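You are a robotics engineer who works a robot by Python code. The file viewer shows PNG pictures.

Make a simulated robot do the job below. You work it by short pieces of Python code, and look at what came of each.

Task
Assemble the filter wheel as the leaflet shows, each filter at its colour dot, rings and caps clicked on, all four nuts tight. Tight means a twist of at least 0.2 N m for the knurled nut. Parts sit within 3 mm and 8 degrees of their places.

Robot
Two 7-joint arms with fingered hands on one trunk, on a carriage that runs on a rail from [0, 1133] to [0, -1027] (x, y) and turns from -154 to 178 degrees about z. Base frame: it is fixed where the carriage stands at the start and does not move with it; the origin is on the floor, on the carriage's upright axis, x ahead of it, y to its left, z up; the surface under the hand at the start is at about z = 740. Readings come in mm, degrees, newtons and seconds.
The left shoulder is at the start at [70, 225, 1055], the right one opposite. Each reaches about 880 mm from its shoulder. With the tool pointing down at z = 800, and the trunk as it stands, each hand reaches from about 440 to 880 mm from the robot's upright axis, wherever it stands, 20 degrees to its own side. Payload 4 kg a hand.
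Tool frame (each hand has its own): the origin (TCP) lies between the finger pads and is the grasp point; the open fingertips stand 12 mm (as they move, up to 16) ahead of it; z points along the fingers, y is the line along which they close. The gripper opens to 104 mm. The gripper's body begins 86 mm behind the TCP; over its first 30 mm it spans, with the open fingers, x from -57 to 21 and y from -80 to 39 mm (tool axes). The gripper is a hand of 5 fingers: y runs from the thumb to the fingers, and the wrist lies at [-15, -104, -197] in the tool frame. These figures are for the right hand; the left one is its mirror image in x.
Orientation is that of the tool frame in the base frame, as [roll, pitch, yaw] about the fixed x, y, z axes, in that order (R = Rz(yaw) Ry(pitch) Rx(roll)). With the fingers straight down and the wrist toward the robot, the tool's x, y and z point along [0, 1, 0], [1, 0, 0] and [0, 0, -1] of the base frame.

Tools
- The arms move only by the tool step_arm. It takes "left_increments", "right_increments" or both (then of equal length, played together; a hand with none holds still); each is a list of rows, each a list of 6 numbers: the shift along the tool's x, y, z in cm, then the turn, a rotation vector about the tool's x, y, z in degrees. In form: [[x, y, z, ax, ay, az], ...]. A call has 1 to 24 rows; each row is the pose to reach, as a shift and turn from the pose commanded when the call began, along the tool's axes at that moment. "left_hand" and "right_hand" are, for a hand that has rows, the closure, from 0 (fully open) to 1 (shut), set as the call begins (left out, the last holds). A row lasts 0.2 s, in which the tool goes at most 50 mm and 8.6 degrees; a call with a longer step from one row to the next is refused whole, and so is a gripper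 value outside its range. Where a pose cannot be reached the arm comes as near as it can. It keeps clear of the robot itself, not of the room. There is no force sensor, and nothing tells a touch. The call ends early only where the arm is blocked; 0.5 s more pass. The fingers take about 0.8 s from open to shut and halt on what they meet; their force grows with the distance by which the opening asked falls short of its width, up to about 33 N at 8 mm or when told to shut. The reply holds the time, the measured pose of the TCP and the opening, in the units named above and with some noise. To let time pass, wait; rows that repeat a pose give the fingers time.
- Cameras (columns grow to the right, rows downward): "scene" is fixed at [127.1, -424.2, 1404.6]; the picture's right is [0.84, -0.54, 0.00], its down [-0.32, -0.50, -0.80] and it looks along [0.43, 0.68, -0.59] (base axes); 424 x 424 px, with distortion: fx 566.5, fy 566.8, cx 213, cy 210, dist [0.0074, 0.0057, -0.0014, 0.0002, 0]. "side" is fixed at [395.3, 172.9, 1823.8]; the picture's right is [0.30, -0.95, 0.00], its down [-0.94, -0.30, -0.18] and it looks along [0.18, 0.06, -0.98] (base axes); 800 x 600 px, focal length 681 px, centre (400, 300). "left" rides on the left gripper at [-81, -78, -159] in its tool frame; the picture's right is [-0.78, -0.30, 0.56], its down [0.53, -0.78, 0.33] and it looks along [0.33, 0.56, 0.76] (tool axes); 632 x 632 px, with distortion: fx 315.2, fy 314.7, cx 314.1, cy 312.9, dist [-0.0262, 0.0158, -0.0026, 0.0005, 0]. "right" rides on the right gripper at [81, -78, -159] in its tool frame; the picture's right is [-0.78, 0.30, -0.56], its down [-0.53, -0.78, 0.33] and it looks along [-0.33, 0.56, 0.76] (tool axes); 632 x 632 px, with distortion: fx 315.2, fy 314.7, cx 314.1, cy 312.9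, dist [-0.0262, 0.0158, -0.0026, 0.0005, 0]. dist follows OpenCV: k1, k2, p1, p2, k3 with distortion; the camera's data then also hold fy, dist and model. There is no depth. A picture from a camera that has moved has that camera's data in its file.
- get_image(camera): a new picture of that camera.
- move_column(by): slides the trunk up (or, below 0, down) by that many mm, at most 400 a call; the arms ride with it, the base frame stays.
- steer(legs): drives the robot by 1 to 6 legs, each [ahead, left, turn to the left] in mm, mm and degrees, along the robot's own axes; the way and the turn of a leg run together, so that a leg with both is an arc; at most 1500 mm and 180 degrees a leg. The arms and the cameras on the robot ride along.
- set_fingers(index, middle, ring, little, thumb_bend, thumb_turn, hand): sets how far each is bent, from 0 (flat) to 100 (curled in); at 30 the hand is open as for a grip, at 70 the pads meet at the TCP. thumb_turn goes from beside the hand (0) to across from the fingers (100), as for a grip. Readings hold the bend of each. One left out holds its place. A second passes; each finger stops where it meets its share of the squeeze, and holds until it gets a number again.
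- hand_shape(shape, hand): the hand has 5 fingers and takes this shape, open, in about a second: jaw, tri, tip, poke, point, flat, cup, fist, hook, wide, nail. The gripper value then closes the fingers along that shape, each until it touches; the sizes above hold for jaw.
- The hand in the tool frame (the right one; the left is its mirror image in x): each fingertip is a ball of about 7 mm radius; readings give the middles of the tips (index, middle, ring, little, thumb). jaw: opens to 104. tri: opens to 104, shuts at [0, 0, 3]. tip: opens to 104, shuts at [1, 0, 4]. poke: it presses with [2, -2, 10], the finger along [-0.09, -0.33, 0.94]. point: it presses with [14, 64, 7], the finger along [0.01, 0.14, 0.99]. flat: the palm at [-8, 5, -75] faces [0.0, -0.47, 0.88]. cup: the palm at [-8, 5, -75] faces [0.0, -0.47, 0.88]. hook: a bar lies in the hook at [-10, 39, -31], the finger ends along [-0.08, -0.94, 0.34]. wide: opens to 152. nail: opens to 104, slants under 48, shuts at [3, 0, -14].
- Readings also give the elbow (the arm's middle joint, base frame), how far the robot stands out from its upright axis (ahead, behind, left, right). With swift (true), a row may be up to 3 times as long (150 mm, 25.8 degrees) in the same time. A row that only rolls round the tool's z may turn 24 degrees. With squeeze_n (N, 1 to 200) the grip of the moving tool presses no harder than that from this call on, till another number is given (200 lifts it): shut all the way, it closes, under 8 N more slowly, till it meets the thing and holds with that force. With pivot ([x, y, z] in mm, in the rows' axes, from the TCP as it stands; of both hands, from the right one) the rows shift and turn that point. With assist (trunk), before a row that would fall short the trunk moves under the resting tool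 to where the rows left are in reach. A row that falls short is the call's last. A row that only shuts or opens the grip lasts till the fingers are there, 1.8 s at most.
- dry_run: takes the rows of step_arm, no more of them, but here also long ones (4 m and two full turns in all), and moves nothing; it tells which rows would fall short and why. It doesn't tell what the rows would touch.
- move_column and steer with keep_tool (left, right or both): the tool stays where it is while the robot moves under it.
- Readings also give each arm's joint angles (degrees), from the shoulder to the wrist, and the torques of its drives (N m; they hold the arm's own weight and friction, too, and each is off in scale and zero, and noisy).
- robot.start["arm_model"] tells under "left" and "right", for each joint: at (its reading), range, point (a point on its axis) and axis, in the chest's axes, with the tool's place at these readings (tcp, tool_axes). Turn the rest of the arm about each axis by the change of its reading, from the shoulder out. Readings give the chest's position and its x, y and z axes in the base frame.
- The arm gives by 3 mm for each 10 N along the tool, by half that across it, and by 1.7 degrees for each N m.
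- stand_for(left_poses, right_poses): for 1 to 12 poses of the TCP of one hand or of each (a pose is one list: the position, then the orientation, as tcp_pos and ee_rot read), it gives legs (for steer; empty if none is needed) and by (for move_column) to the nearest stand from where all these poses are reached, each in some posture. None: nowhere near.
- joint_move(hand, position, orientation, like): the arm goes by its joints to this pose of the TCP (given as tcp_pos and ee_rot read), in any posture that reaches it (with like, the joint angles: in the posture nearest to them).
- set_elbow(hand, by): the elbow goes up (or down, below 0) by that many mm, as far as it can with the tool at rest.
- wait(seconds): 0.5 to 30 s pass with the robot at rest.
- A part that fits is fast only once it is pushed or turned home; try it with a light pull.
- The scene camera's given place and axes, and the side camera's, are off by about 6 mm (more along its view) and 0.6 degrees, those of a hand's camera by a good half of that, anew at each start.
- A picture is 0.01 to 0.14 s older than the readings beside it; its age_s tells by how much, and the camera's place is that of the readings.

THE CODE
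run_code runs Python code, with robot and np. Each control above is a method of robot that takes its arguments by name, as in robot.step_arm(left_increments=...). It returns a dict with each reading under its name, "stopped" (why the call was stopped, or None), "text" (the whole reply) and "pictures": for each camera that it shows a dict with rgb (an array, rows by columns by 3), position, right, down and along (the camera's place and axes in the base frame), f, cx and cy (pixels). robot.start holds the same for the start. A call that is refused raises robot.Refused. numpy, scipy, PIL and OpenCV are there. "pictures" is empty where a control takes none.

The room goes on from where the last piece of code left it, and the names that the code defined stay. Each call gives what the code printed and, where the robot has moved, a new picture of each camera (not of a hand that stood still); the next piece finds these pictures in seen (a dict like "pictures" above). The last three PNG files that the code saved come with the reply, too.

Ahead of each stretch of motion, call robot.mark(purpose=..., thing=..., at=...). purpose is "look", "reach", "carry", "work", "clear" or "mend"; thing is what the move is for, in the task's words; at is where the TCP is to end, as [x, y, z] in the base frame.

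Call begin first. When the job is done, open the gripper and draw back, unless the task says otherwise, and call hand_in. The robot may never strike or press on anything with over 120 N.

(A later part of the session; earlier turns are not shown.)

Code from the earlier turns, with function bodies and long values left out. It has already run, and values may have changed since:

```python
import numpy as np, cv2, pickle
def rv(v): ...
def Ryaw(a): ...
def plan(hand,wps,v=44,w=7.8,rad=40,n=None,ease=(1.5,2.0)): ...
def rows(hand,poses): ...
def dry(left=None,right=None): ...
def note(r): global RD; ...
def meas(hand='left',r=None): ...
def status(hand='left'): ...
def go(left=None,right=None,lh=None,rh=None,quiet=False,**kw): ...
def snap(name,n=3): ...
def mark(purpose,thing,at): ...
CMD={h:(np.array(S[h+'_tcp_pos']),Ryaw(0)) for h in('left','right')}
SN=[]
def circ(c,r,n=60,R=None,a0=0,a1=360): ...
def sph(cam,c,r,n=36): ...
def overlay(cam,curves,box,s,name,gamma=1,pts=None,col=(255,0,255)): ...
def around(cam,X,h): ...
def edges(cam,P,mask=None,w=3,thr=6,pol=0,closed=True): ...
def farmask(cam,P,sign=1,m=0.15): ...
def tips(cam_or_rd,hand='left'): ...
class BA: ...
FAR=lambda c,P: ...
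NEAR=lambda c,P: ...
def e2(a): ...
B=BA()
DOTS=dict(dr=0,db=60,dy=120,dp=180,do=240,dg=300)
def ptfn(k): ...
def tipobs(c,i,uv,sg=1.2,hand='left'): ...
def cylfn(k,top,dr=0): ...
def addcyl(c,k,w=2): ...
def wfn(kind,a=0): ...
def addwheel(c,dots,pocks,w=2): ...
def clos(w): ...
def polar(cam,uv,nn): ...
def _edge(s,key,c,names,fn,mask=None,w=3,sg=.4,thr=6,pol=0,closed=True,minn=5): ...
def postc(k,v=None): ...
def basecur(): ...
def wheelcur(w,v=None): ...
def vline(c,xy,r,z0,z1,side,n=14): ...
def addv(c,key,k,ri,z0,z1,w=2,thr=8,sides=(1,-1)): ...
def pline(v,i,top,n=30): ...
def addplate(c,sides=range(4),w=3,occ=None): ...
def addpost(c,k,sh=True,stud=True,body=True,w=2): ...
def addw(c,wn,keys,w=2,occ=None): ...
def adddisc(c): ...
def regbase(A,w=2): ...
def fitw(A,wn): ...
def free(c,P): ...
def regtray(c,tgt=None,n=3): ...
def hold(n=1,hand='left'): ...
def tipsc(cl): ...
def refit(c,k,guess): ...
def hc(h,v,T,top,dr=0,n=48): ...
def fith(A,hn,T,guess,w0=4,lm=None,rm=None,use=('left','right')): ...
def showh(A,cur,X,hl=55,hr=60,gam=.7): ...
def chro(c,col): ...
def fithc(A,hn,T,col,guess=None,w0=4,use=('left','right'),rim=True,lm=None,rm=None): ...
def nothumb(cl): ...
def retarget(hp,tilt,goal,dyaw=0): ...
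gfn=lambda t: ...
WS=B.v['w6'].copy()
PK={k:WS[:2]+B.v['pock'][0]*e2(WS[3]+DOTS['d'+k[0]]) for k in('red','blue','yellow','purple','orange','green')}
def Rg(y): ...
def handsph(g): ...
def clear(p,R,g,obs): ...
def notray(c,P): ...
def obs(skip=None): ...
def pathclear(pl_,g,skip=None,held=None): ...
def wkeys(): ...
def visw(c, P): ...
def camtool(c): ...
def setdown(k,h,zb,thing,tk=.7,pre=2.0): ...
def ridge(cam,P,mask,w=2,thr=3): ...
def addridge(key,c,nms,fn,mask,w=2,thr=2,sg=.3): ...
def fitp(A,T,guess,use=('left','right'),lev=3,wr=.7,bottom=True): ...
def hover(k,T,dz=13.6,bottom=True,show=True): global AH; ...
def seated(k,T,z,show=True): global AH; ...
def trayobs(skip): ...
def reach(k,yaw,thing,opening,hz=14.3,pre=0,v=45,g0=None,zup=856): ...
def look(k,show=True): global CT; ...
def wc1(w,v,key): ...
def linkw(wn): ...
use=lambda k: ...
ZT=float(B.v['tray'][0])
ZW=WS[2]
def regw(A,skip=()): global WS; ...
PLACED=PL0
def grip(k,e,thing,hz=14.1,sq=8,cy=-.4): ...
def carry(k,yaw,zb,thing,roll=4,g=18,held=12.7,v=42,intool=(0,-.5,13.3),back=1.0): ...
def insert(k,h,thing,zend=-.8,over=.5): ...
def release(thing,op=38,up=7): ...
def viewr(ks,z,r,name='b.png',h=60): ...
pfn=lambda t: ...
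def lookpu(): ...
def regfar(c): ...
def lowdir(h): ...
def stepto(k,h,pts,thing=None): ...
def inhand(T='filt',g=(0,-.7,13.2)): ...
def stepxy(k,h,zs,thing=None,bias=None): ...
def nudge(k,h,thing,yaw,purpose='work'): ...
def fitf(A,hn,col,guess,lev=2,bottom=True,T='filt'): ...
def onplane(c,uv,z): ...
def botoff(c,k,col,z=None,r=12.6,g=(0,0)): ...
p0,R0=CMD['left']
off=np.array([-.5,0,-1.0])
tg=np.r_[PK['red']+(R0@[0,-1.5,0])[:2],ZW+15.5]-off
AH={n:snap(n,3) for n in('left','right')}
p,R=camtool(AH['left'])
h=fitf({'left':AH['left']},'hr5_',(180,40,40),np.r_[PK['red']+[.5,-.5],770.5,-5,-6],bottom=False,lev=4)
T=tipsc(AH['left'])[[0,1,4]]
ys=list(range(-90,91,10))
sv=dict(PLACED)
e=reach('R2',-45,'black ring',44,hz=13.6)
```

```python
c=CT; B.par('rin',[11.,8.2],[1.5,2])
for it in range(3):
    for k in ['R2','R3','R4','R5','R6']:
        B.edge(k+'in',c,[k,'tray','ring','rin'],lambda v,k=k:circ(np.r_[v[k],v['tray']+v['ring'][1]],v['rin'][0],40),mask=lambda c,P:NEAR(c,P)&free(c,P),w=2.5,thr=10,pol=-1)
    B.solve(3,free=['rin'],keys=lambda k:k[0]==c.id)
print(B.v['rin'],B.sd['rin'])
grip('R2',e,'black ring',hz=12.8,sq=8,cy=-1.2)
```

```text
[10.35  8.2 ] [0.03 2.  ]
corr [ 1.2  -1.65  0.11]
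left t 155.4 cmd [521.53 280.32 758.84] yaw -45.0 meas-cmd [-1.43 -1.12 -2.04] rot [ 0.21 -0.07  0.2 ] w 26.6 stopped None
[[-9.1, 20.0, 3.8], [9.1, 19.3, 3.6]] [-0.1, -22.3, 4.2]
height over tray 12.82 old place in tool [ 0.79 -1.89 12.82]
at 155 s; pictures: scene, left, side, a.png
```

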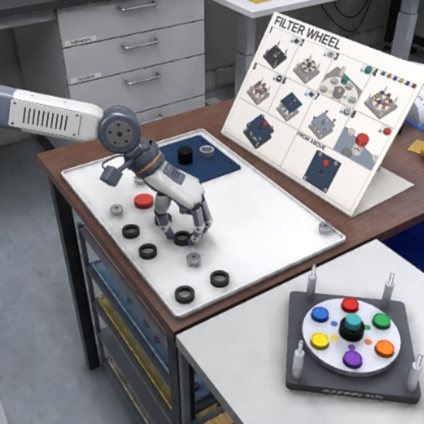

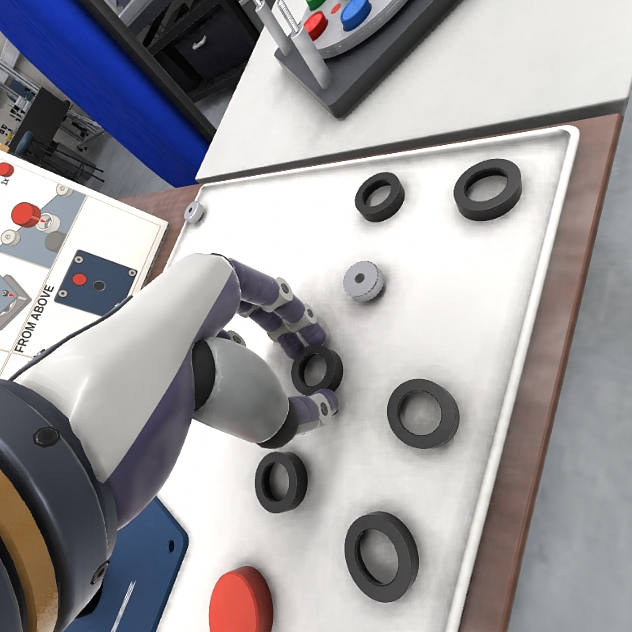

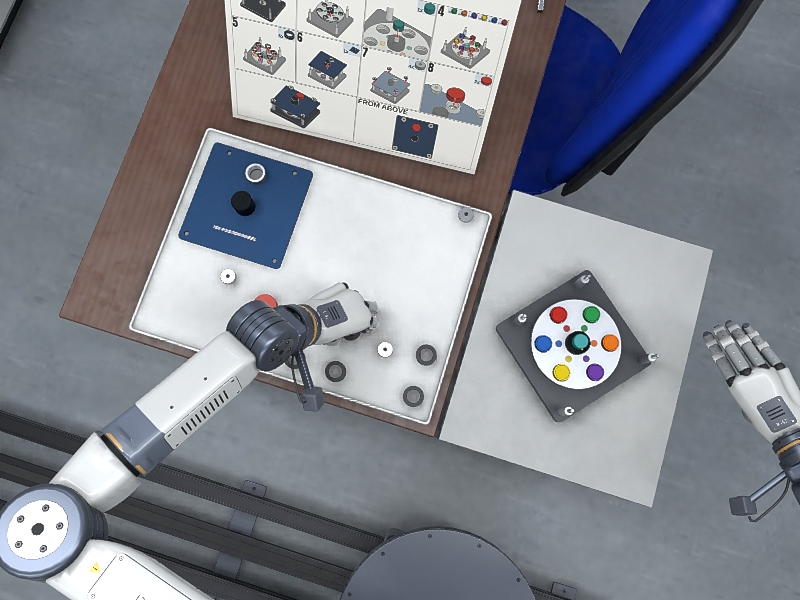

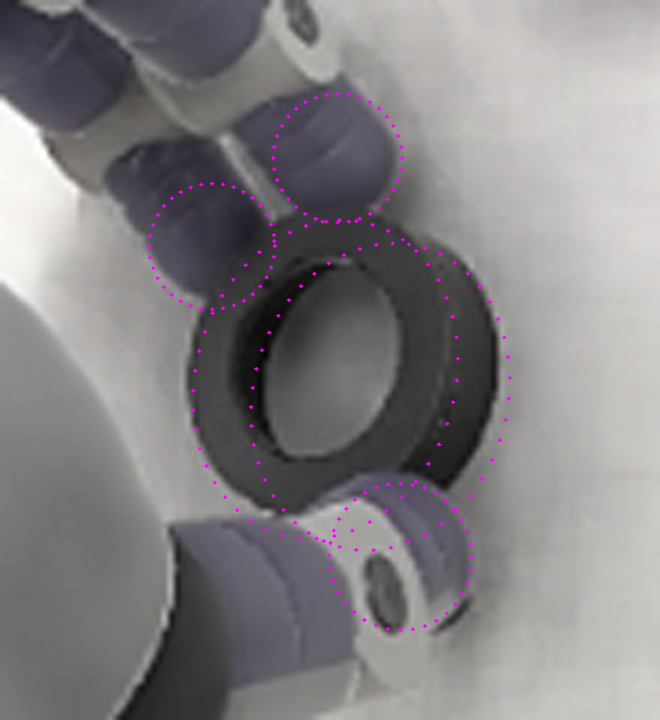

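```python
def rcirc(h,z,r,n=48): return circ([0,0,z],r,n)@rv([h[3],h[4],0]).T+h[:3]
def fitr(A,guess,lev=2,bottom=True,sz=1.5,tag='r',w0=3):
    hn='h%s%d_'%(tag,list(A.values())[0].id); B.par(hn,guess,[3,3,sz,lev,lev]); ids=[c.id for c in A.values()]
    m=nothumb(A['left']) if 'left' in A else (lambda c,P:True); RO,H=B.v['ring']; RI=B.v['rin'][0]
    for q in [q for q in B.F if q[1].startswith(hn)]: B.F.pop(q)
    def vis(c,P):
        ok=np.ones(len(P),bool); d=c.p-P
        for nm,xy,r,zt in obs():
            if np.linalg.norm(xy-guess[:2])<8: continue
            t=np.clip(((xy-P[:,:2])*d[:,:2]).sum(1)/(d[:,:2]**2).sum(1),0,np.maximum((zt-P[:,2])/d[:,2],0)); q=P+d*t[:,None]
            ok&=~((np.linalg.norm(q[:,:2]-xy,axis=1)<r+.7)&(t>1e-4))
        return ok&m(c,P)
    for it in range(4):
        w=w0 if it<2 else 1.5
        for n,c in A.items():
            sg=.4 if n=='left' else .6
            B.edge(hn+'t',c,[hn],lambda v:rcirc(v[hn],H,RO-.1),mask=lambda c,P:FAR(c,P)&vis(c,P),w=w,thr=6,pol=1,sg=sg)
            if bottom: B.edge(hn+'b',c,[hn],lambda v:rcirc(v[hn],0,RO),mask=lambda c,P:NEAR(c,P)&vis(c,P),w=w,thr=6,pol=1,sg=sg)
            B.edge(hn+'n',c,[hn],lambda v:rcirc(v[hn],H,RO-.15),mask=lambda c,P:farmask(c,P,-1,.3)&vis(c,P),w=min(w,2),thr=2.5,pol=-1,sg=sg*2)
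            B.edge(hn+'i',c,[hn],lambda v:rcirc(v[hn],H,RI,40),mask=lambda c,P:NEAR(c,P)&vis(c,P),w=min(w,2.5),thr=5,pol=0,sg=sg*(1 if n=='left' else 2))
            if n=='left': B.edge(hn+'j',c,[hn],lambda v:rcirc(v[hn],H,RI,40),mask=lambda c,P:farmask(c,P,1,.5)&vis(c,P),w=min(w,2),thr=3,pol=1,sg=sg*2)
        B.solve(3,free=[hn],keys=lambda k:k[0] in ids and k[1].startswith(hn))
    return B.v[hn].copy(),B.sd[hn]
def ringcur(h): RO,H=B.v['ring']; return [rcirc(h,0,RO),rcirc(h,H,RO),rcirc(h,H,B.v['rin'][0],36)]
def ringin():
    c=[q for q in SN if q.name=='left'][-1]; p,R=camtool(c); h,sd=fitr({'left':c},np.r_[p+R@[0,-.8,12.3],0,0],sz=.5); it=R.T@(h[:3]-p); print('in hand',it,'tilt',h[3:]); return it
def ringlook(k,guess=None,bottom=True,use=('left','right'),show=True,lev=2,sz=1.5,it=(0,-.8,12.3)):
    global AH
    AH={n:snap(n,3) for n in('left','right')}; regw(AH); p,R=camtool(AH['left'])
    g=np.r_[p+R@np.array(it),0,0] if guess is None else np.array(guess,float)
    h,sd=fitr({n:AH[n] for n in use},g,bottom=bottom,lev=lev,sz=sz)
    print('tool over wheel %.2f'%(p[2]-ZW),'true-cmd',p-CMD['left'][0]); print('ring off',h[:2]-PK[k],'bottom over wheel %.2f'%(h[2]-ZW),'tilt',h[3:],'+-',sd,'in tool',R.T@(h[:3]-p))
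    if show: showh(AH,ringcur(h),h[:3]+[0,0,3],42,48,.6)
    return h
it=ringin()
BOFF=np.array([-1.0,0,-.5])
carry('purple',-50,ZW+11,'black ring',roll=-.01,intool=it,back=0,v=36,g=22,held=16.6)
h=ringlook('purple',it=it)
```

```text
in hand [ 0.88  0.31 12.44] tilt [ 0.81 -0.71]
16 (np.float64(14.7), 'yellow') 
left t 159.0 cmd [ 569.98 -101.92  796.02] yaw -50.0 meas-cmd [-3.08  0.02 -0.42] rot [-0.13  0.    0.  ] w 26.0 stopped None
wheel [604.82 -63.01 772.05  47.7 ]
tool over wheel 24.25 true-cmd [-3.43  0.49  0.3 ]
ring off [-3.29  0.73] bottom over wheel 12.66 tilt [ 0.73 -0.53] +- [0.15 0.11 0.15 0.5  0.47] in tool [ 0.5  -0.57 11.59]
at 159 s; pictures: scene, left, side, a.png
```

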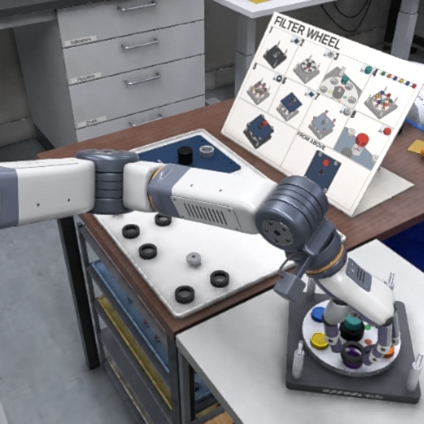

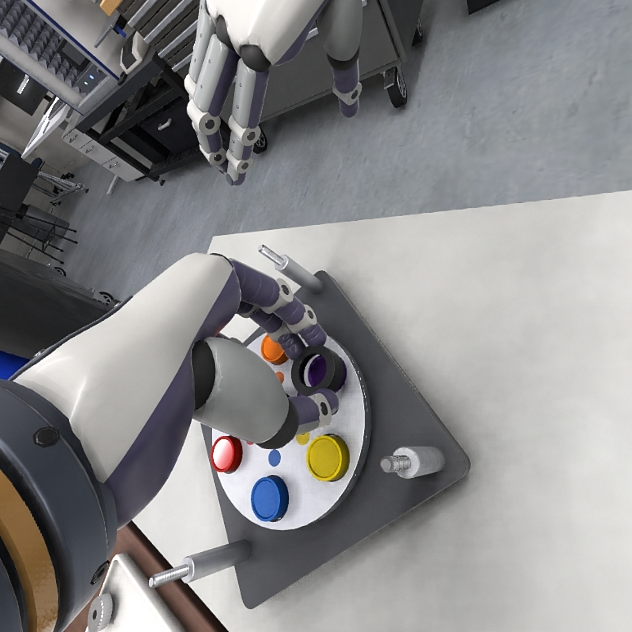

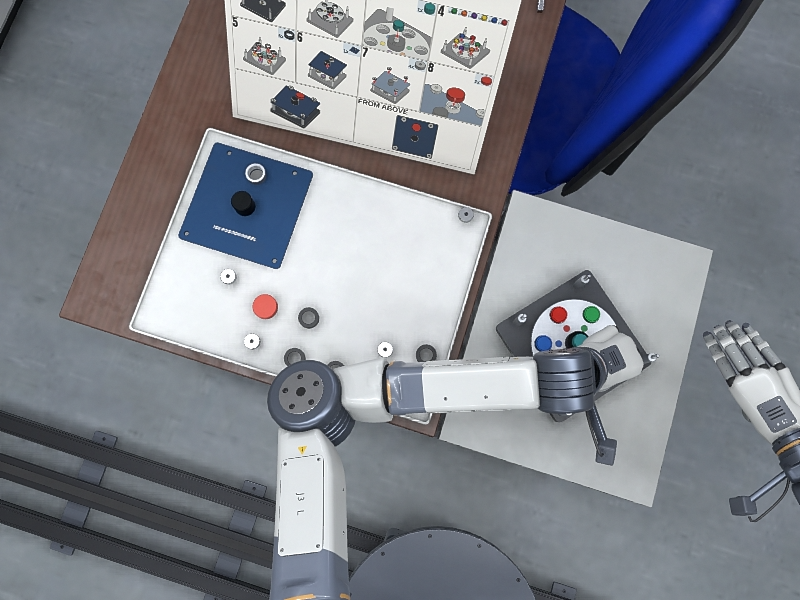

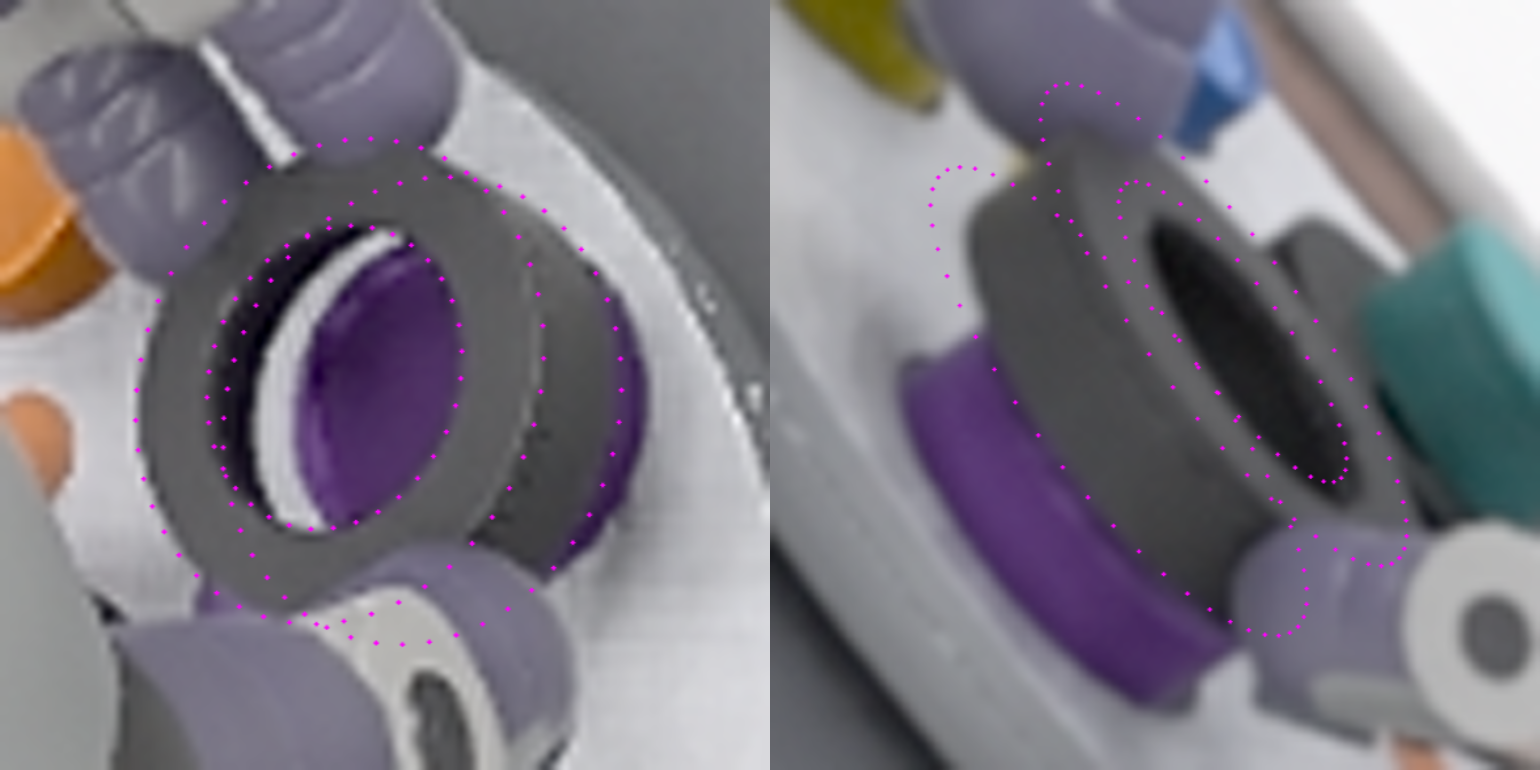

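```python
def allcur():
    return [wc1(WS,B.v,'d'+k[0]) for k in PK]+[wc1(WS,B.v,'rim'),wc1(WS,B.v,'rimb')]+[circ(np.r_[PK[k],z],r-.2) for k,(r,z) in PLACED.items()]+[circ([604.5,-63.2,788.4],17.7),circ([604.5,-63.2,800.3],11.1)]+basecur()
c=B.setc(AH['left']); overlay(c,allcur(),(180,240,480,620),3,'a.png',.8)
c=B.setc(AH['right']); overlay(c,allcur(),around(c,np.r_[WS[:2],772],135),4,'b.png',.8)
print(B.v['c%d'%AH['right'].id],B.v['c%d'%AH['left'].id]); print([(c.id,B.setc(c).p.round(1).tolist()) for c in SN[-24:] if c.name=='right'])
```

```text
[-0.01 -0.52  1.23 -0.05  0.07  0.1 ] [ 0.62 -0.26 -0.98  0.05 -0.14  0.15]
[(126, [446.8, -302.6, 879.0]), (128, [446.8, -302.9, 879.4]), (132, [446.7, -302.9, 879.3]), (134, [446.7, -302.9, 879.3]), (137, [446.7, -302.9, 879.3]), (139, [446.2, -303.0, 878.9]), (141, [446.5, -302.9, 879.9]), (143, [447.2, -303.0, 879.6]), (145, [447.2, -303.2, 879.8]), (148, [447.2, -303.0, 879.6])]
at 159 s; pictures: a.png, b.png
```

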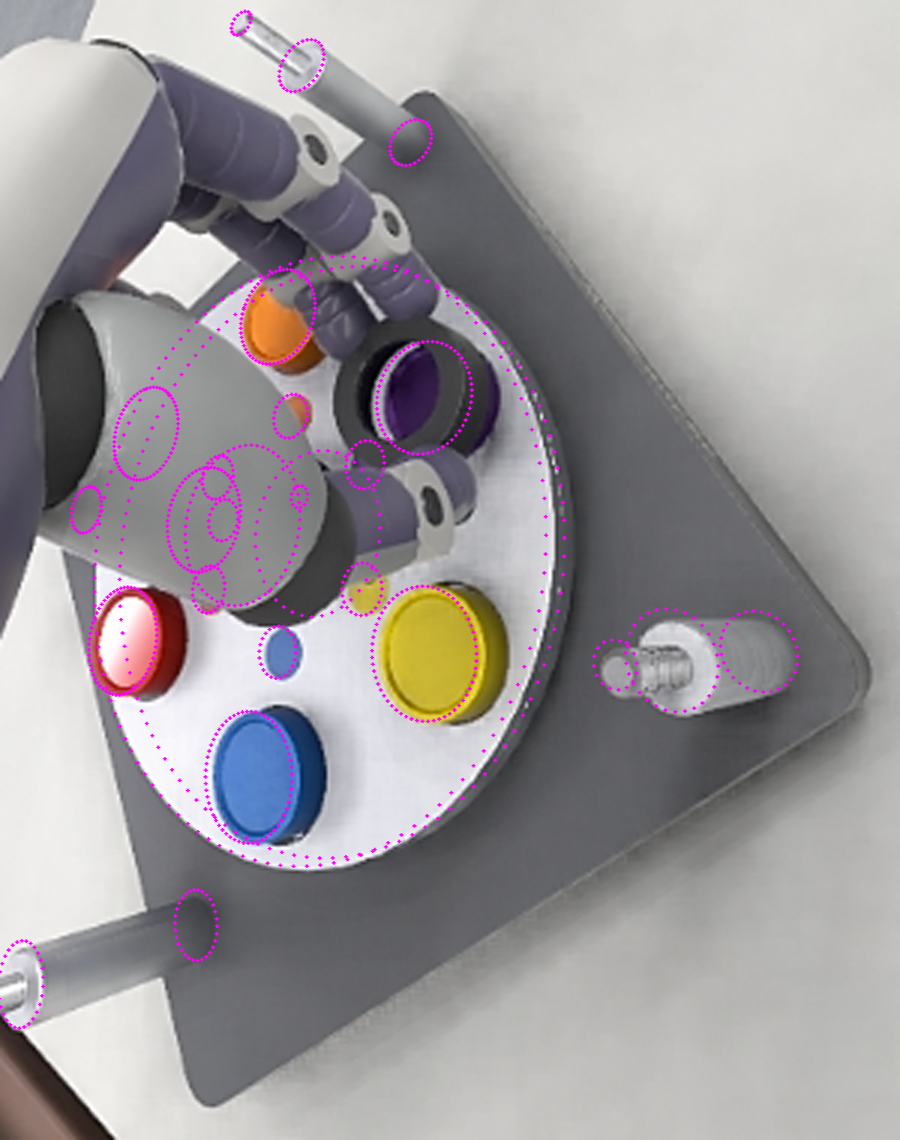

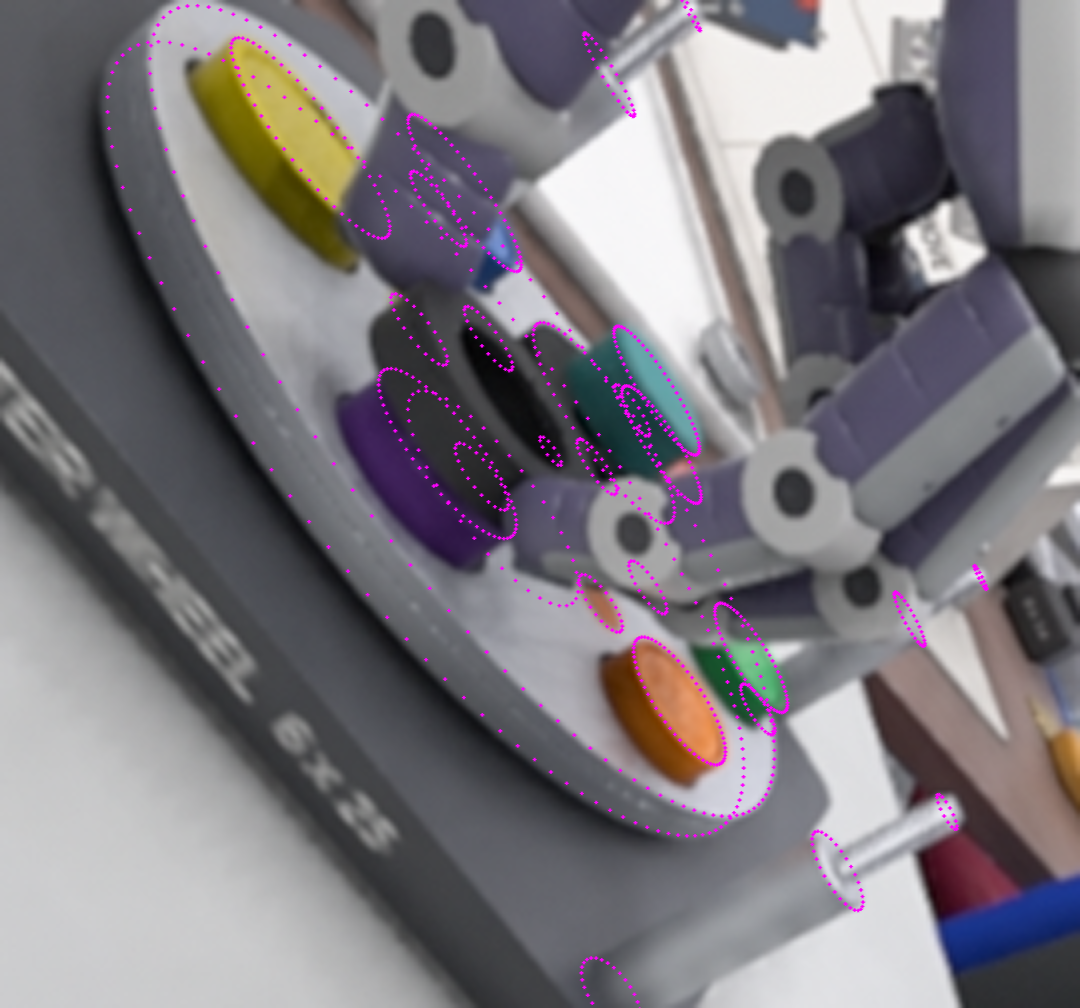

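```python
RINGED={}
def topfn(wn,k):
    def f(v):
        xy=v[wn][:2]+v['pock'][0]*e2(v[wn][3]+DOTS['d'+k[0]])+v['o'+k]
        return circ(np.r_[xy,v[wn][2]+(v['ftop'][1] if k not in RINGED else v['rtop'][1])],v['ftop'][0] if k not in RINGED else v['rtop'][0],40)
    return f
B.par('ftop',[12.4,8.1],[.3,.3]); B.par('rtop',[16.45,10.55],[.2,.3])
for k in PK: B.par('o'+k,[0,0],.3)
def held_occ(cl,hp):
    m=nothumb(cl)
    def f(c,P):
        ok=m(c,P)&free(c,P)&visw(c,P)
        if hp is not None:
            d=P-c.p; L=np.linalg.norm(d,axis=1); d=d/L[:,None]; t=d@(hp-c.p); ok&=np.linalg.norm(c.p+d*t[:,None]-hp,axis=1)>19
        if c.name=='right':
            p,R=camtool(cl); Hs=handsph(cl.rd['left_gripper_width']/2+8); X=Hs[:,:3]@R.T+p
            d=P-c.p; L=np.linalg.norm(d,axis=1); d=d/L[:,None]
            for q,r in zip(X,Hs[:,3]):
                t=d@(q-c.p); ok&=~((np.linalg.norm(c.p+d*t[:,None]-q,axis=1)<r+3)&(t<L+8))
        return ok
    return f
def regw(A,skip=(),held=True,ws=(6,4,3,2,1.5),pr=True):
    global WS
    ids=[c.id for c in A.values()]; wn='ws%d'%ids[0]; B.par(wn,np.r_[B.v['wc'],WS[3],0,0],[.25,.25,.03,1,.05,.05])
    for i in ids:
        if SN[i].name in('left','right'): B.par('c%d'%i,np.zeros(6),[1.3,1.3,1.3,.1,.1,.1])
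    for q in [q for q in B.F if q[0] in ids]: B.F.pop(q)
    for w in ws:
        if 'left' in A:
            p,R=camtool(A['left']); m=held_occ(A['left'],p+R@[0,0,7] if held else None)
        else: m=visw
        for n,c in A.items():
            sg=.4 if n=='left' else .6
            if n=='right': addplate(c,[2,3],w); addpost(c,'p3',sh=False,w=min(w,3))
            else:
                addplate(c,[0,1,2,3],w,occ=lambda c,P:free(c,P)&visw(c,P)&(np.linalg.norm((P+(c.p-P)*((771-P[:,2])/(c.p[2]-P[:,2]))[:,None])[:,:2]-WS[:2],axis=1)>72))
            for k in PK:
                if 'pkd'+k[0] not in skip: B.edge('wst'+k,c,[wn,'pock','o'+k,'ftop','rtop'],topfn(wn,k),mask=lambda c,P:FAR(c,P)&m(c,P+[0,0,1.]),w=w,thr=8,sg=sg*1.3)
                if w<=4: B.edge('wsd'+k,c,[wn,'whg','pock','wth'],lambda v,k=k:wc1(v[wn],v,'d'+k[0]),mask=m,w=min(w,3),thr=9,sg=sg)
            B.edge('wsrim',c,[wn,'whg','pock','wth'],lambda v:wc1(v[wn],v,'rim'),mask=lambda c,P:m(c,P)&(FAR(c,P) if n=='left' and w<2.5 else True),w=w,thr=12,sg=sg,pol=-1) if n=='left' else None
            if n=='right': B.edge('wsrimb',c,[wn,'whg','pock','wth'],lambda v:wc1(v[wn],v,'rimb'),mask=lambda c,P:m(c,P)&NEAR(c,P),w=min(w,3),thr=9,sg=.7)
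        B.solve(2,free=[wn]+['c%d'%i for i in ids],keys=lambda k:k[0] in ids)
    WS=B.v[wn].copy()
    if pr: print('wheel',WS[:4],'med res',[round(float(np.median(np.abs(np.concatenate([f[1](B.v) for k,f in B.F.items() if k[0]==i])))),2) for i in ids])
    for k in PK: PK[k]=WS[:2]+B.v['pock'][0]*e2(WS[3]+DOTS['d'+k[0]])
WS[3]=48.4
regw(AH); p,R=camtool(AH['left']); print(p-CMD['left'][0],B.v['c%d'%AH['left'].id])
c=B.setc(AH['left']); overlay(c,allcur(),(180,240,480,620),3,'b.png',.8)
h,sd=fitr(AH,np.r_[p+R@it,0,0]); print(h[:2]-PK['purple'],h[2]-ZW,h[3:],sd,R.T@(h[:3]-p)); showh(AH,ringcur(h),h[:3]+[0,0,3],42,48,.6)
```

```text
wheel [604.08 -63.15 772.06  48.06] med res [0.33, 0.35]
[-2.74  0.33  0.75] [-0.87 -0.9  -0.8  -0.04  0.04 -0.08]
[-1.5   0.94] 12.299292636803898 [ 1.22 -0.4 ] [0.15 0.13 0.14 0.51 0.45] [ 1.02 -0.18 12.4 ]
at 159 s; pictures: b.png, a.png
```

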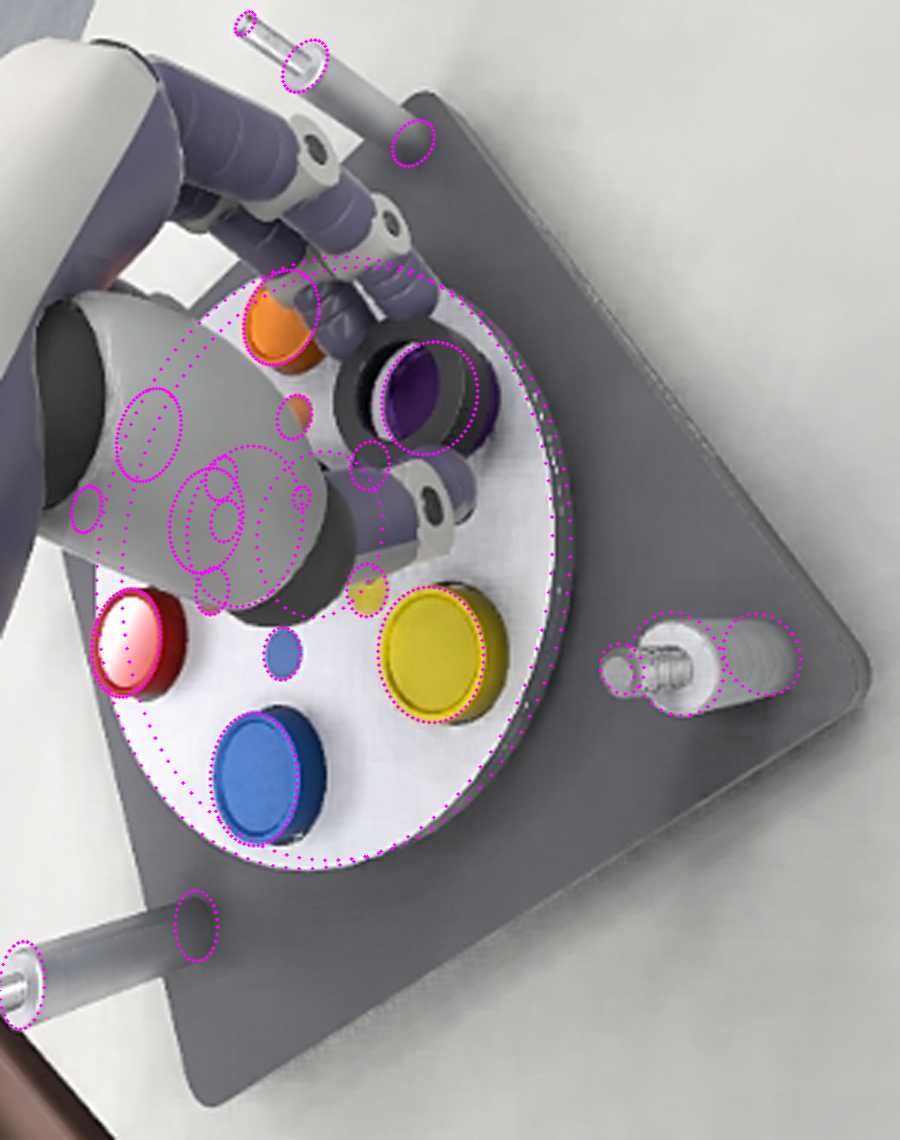

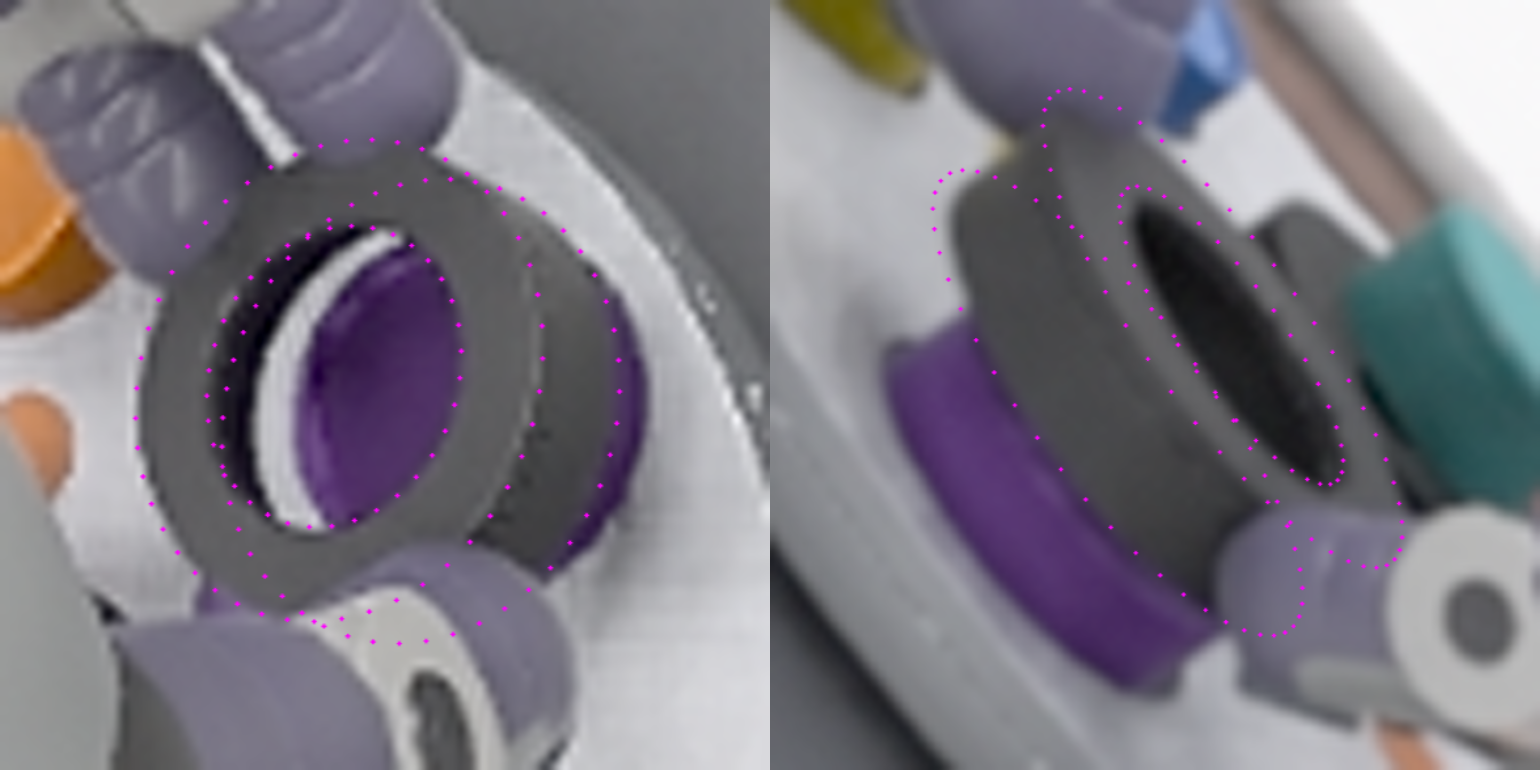

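```python
def ringstep(k,h,zs,purpose='carry',bias=(0,0),**kw):
    p0,R0=CMD['left']; assert np.linalg.norm(h[:2]-PK[k])<5 and -3<h[2]-ZW<16
    W=[(p0+np.r_[PK[k]+bias,ZW+z]-h[:3],R0) for z in zs]; mark(purpose,'black ring',W[-1][0]); return go(W,**kw)
h[:2]+=[.15,-.1]
ringstep('purple',h,[10.3,8.5,5.5])
h=ringlook('purple',it=(1,-.2,12.4))
```

```text
left t 160.0 cmd [ 571.33 -102.76  789.22] yaw -50.0 meas-cmd [-1.53 -0.94  0.78] rot [-0.13  0.    0.  ] w 26.0 stopped None
wheel [604.14 -63.2  772.06  48.07] med res [0.34, 0.31]
tool over wheel 18.03 true-cmd [-2.21 -0.19  0.89]
ring off [ 0.17 -0.32] bottom over wheel 5.79 tilt [ 0.92 -0.33] +- [0.22 0.16 0.25 0.8  0.48] in tool [ 0.92 -0.32 12.25]
at 160 s; pictures: scene, left, side, a.png
```

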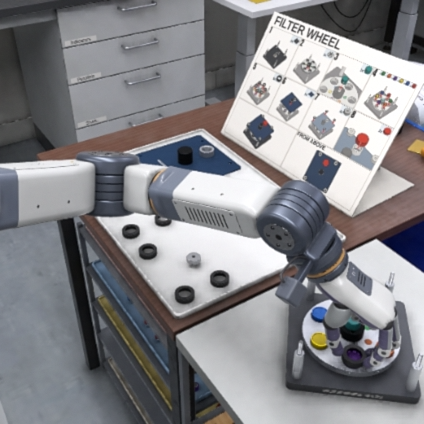

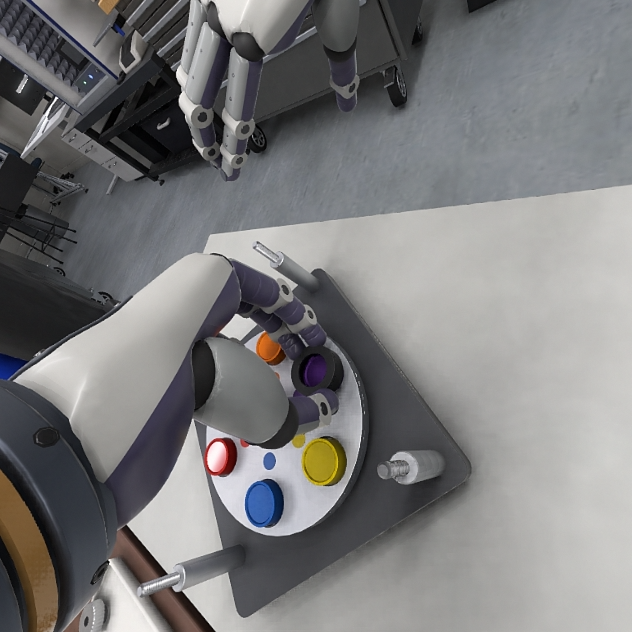

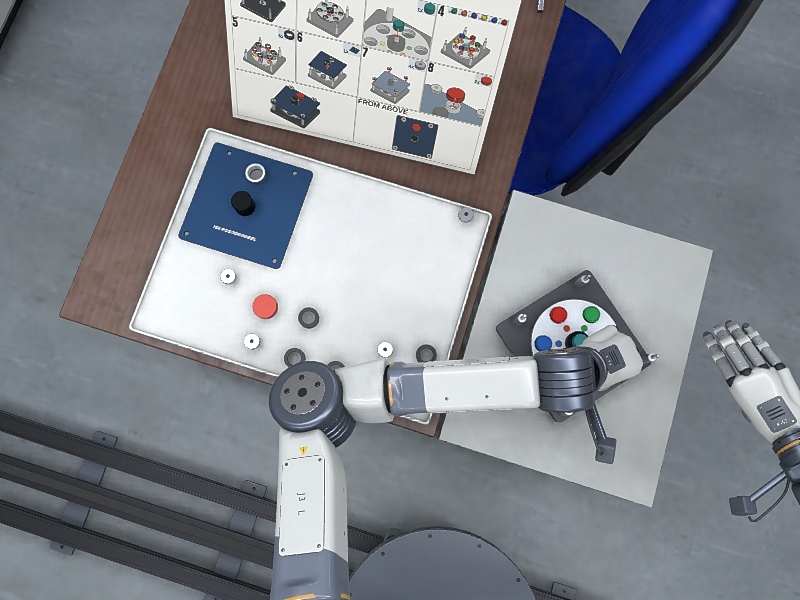

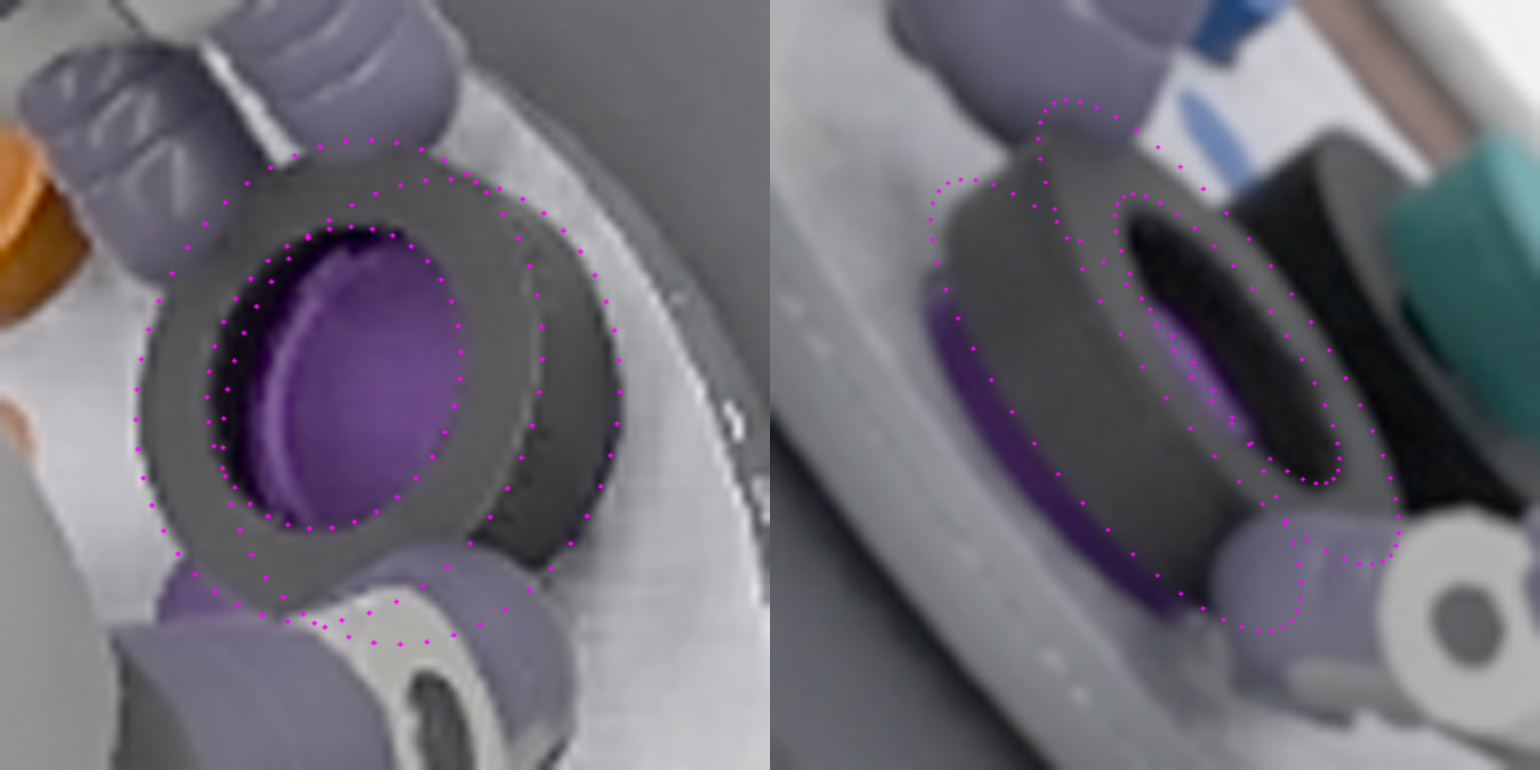

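```python
p0,R0=CMD['left']; mark('work','black ring',p0-[0,0,8])
go([(p0-[0,0,z],R0) for z in(3,6,8)])
h=ringlook('purple',guess=np.r_[PK['purple'],ZW+1,0,0])
```

```text
left t 160.9 cmd [ 571.33 -102.76  781.22] yaw -50.0 meas-cmd [-0.93 -0.04  3.08] rot [-0.22 -0.2  -0.2 ] w 26.0 stopped None
wheel [604.3  -62.96 772.07  48.99] med res [0.43, 0.67]
tool over wheel 11.48 true-cmd [-1.9  -0.39  2.34]
ring off [-0.73 -0.2 ] bottom over wheel 0.51 tilt [1.21 0.16] +- [0.12 0.11 0.12 0.46 0.45] in tool [ 0.61 -0.62 10.97]
at 161 s; pictures: scene, left, side, a.png
```

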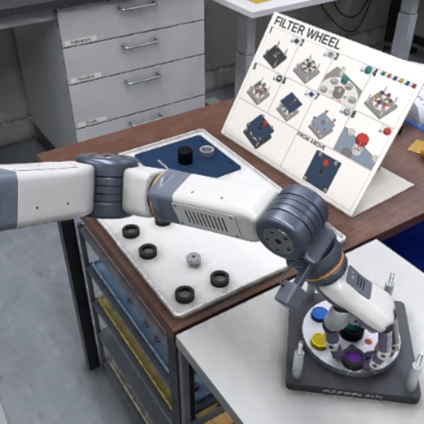

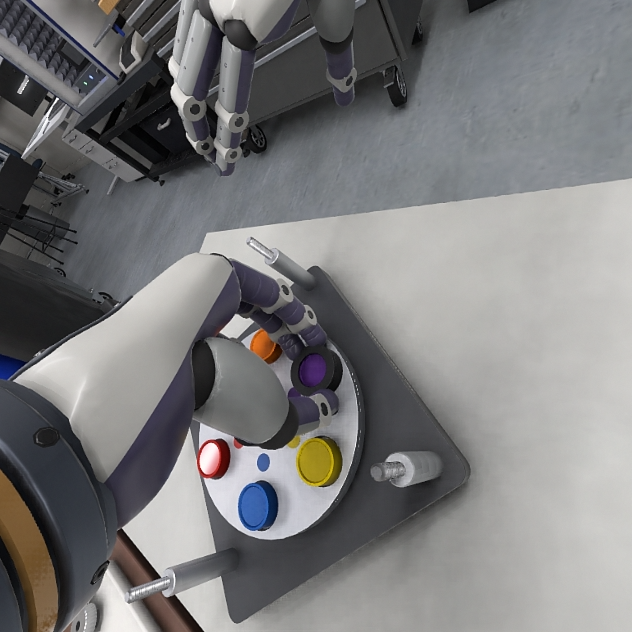

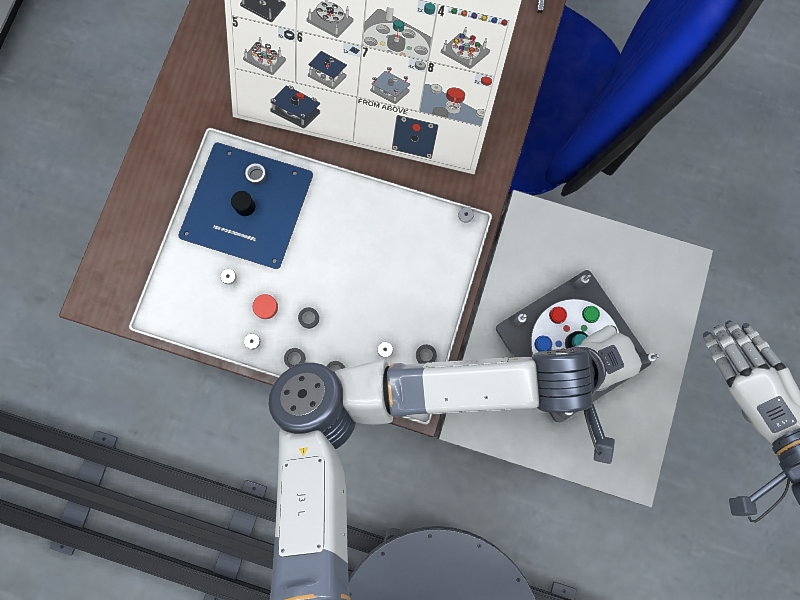

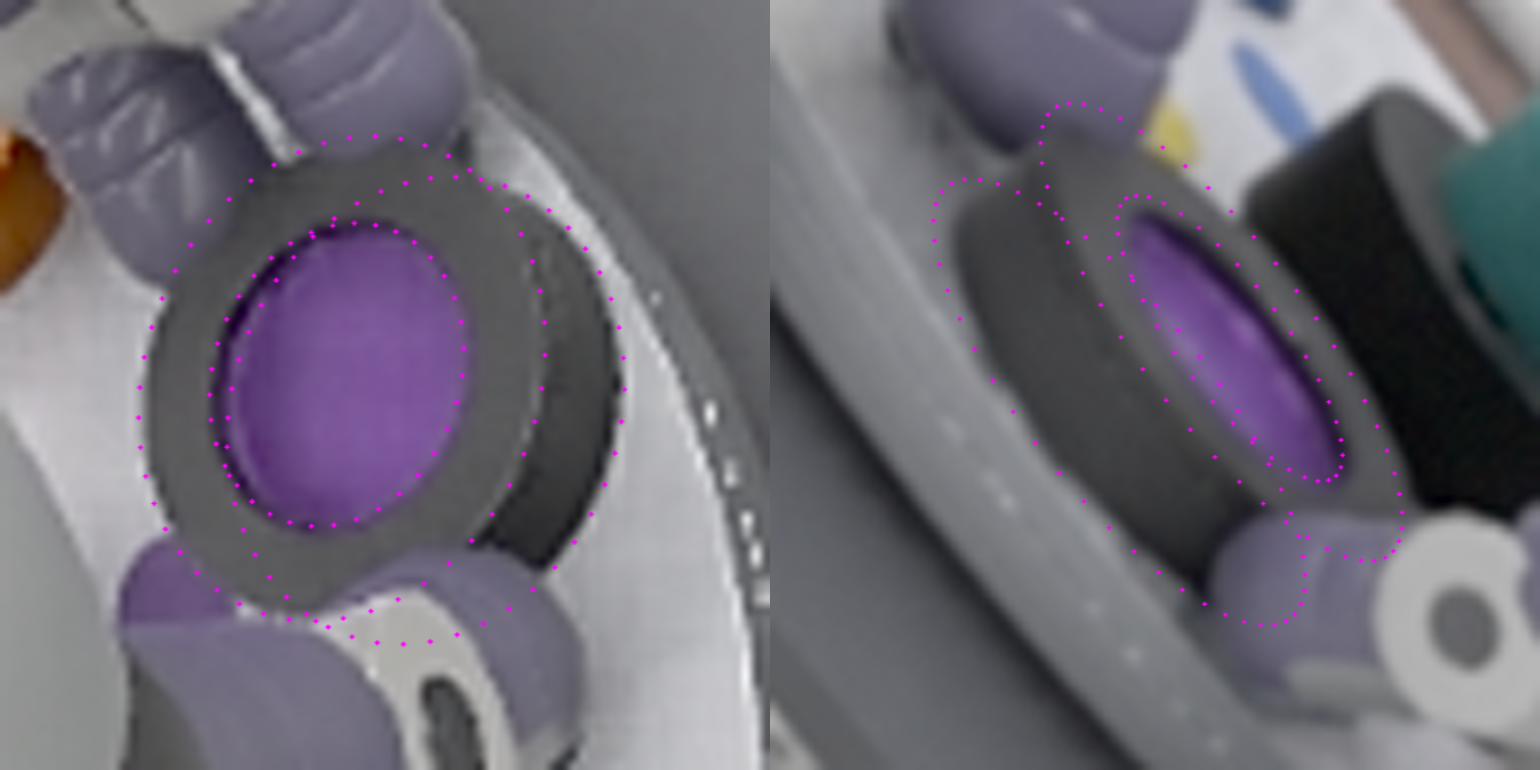

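```python
def ringrel(k,off,op=37):
    p0,R0=CMD['left']; tg=np.r_[PK[k]+(R0@[0,-1.3,0])[:2],ZW+26]-off; mark('reach','black ring',tg)
    return go([(p0+[0,0,1.8],R0),(p0+[0,0,4],R0),(np.r_[(p0[:2]+tg[:2])/2,tg[2]-3.5],R0),(tg,R0)],lh=clos(op))
WS[3]=48.1
ringrel('purple',np.array([-2.1,-.2,.5]))
RINGED['purple']=1; PLACED['purple']=(16.6,783)
def ringseat(k,show=True,use=('left','right')):
    global AH
    AH={n:snap(n,3) for n in('left','right')}; regw(AH,skip=['pkd'+k[0]],held=False); p,R=camtool(AH['left'])
    h,sd=fitr({n:AH[n] for n in use},np.r_[PK[k],ZW+.5,0,0],lev=1.5)
    print('tool over wheel %.2f'%(p[2]-ZW),'true-cmd',p-CMD['left'][0]); print('ring off',h[:2]-PK[k],'bottom over wheel %.2f'%(h[2]-ZW),'tilt',h[3:],'+-',sd,'in tool',R.T@(h[:3]-p))
    if show: showh(AH,ringcur(np.r_[PK[k],ZW,0,0]),np.r_[PK[k],ZW+3],42,48,.6)
    return h
h=ringseat('purple'); A_un=AH
```

```text
left t 162.2 cmd [ 571.5  -100.93  797.58] yaw -50.0 meas-cmd [-1.6  -0.27 -0.18] rot [-0.07 -0.07 -0.1 ] w 37.1 stopped None
wheel [604.22 -63.03 772.07  48.74] med res [0.3, 0.42]
tool over wheel 25.03 true-cmd [-2.44 -0.28 -0.47]
ring off [ 0.09 -0.31] bottom over wheel 0.71 tilt [0.66 0.25] +- [0.1  0.09 0.1  0.43 0.39] in tool [ 0.09  1.49 24.32]
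at 162 s; pictures: scene, left, side, a.png
```

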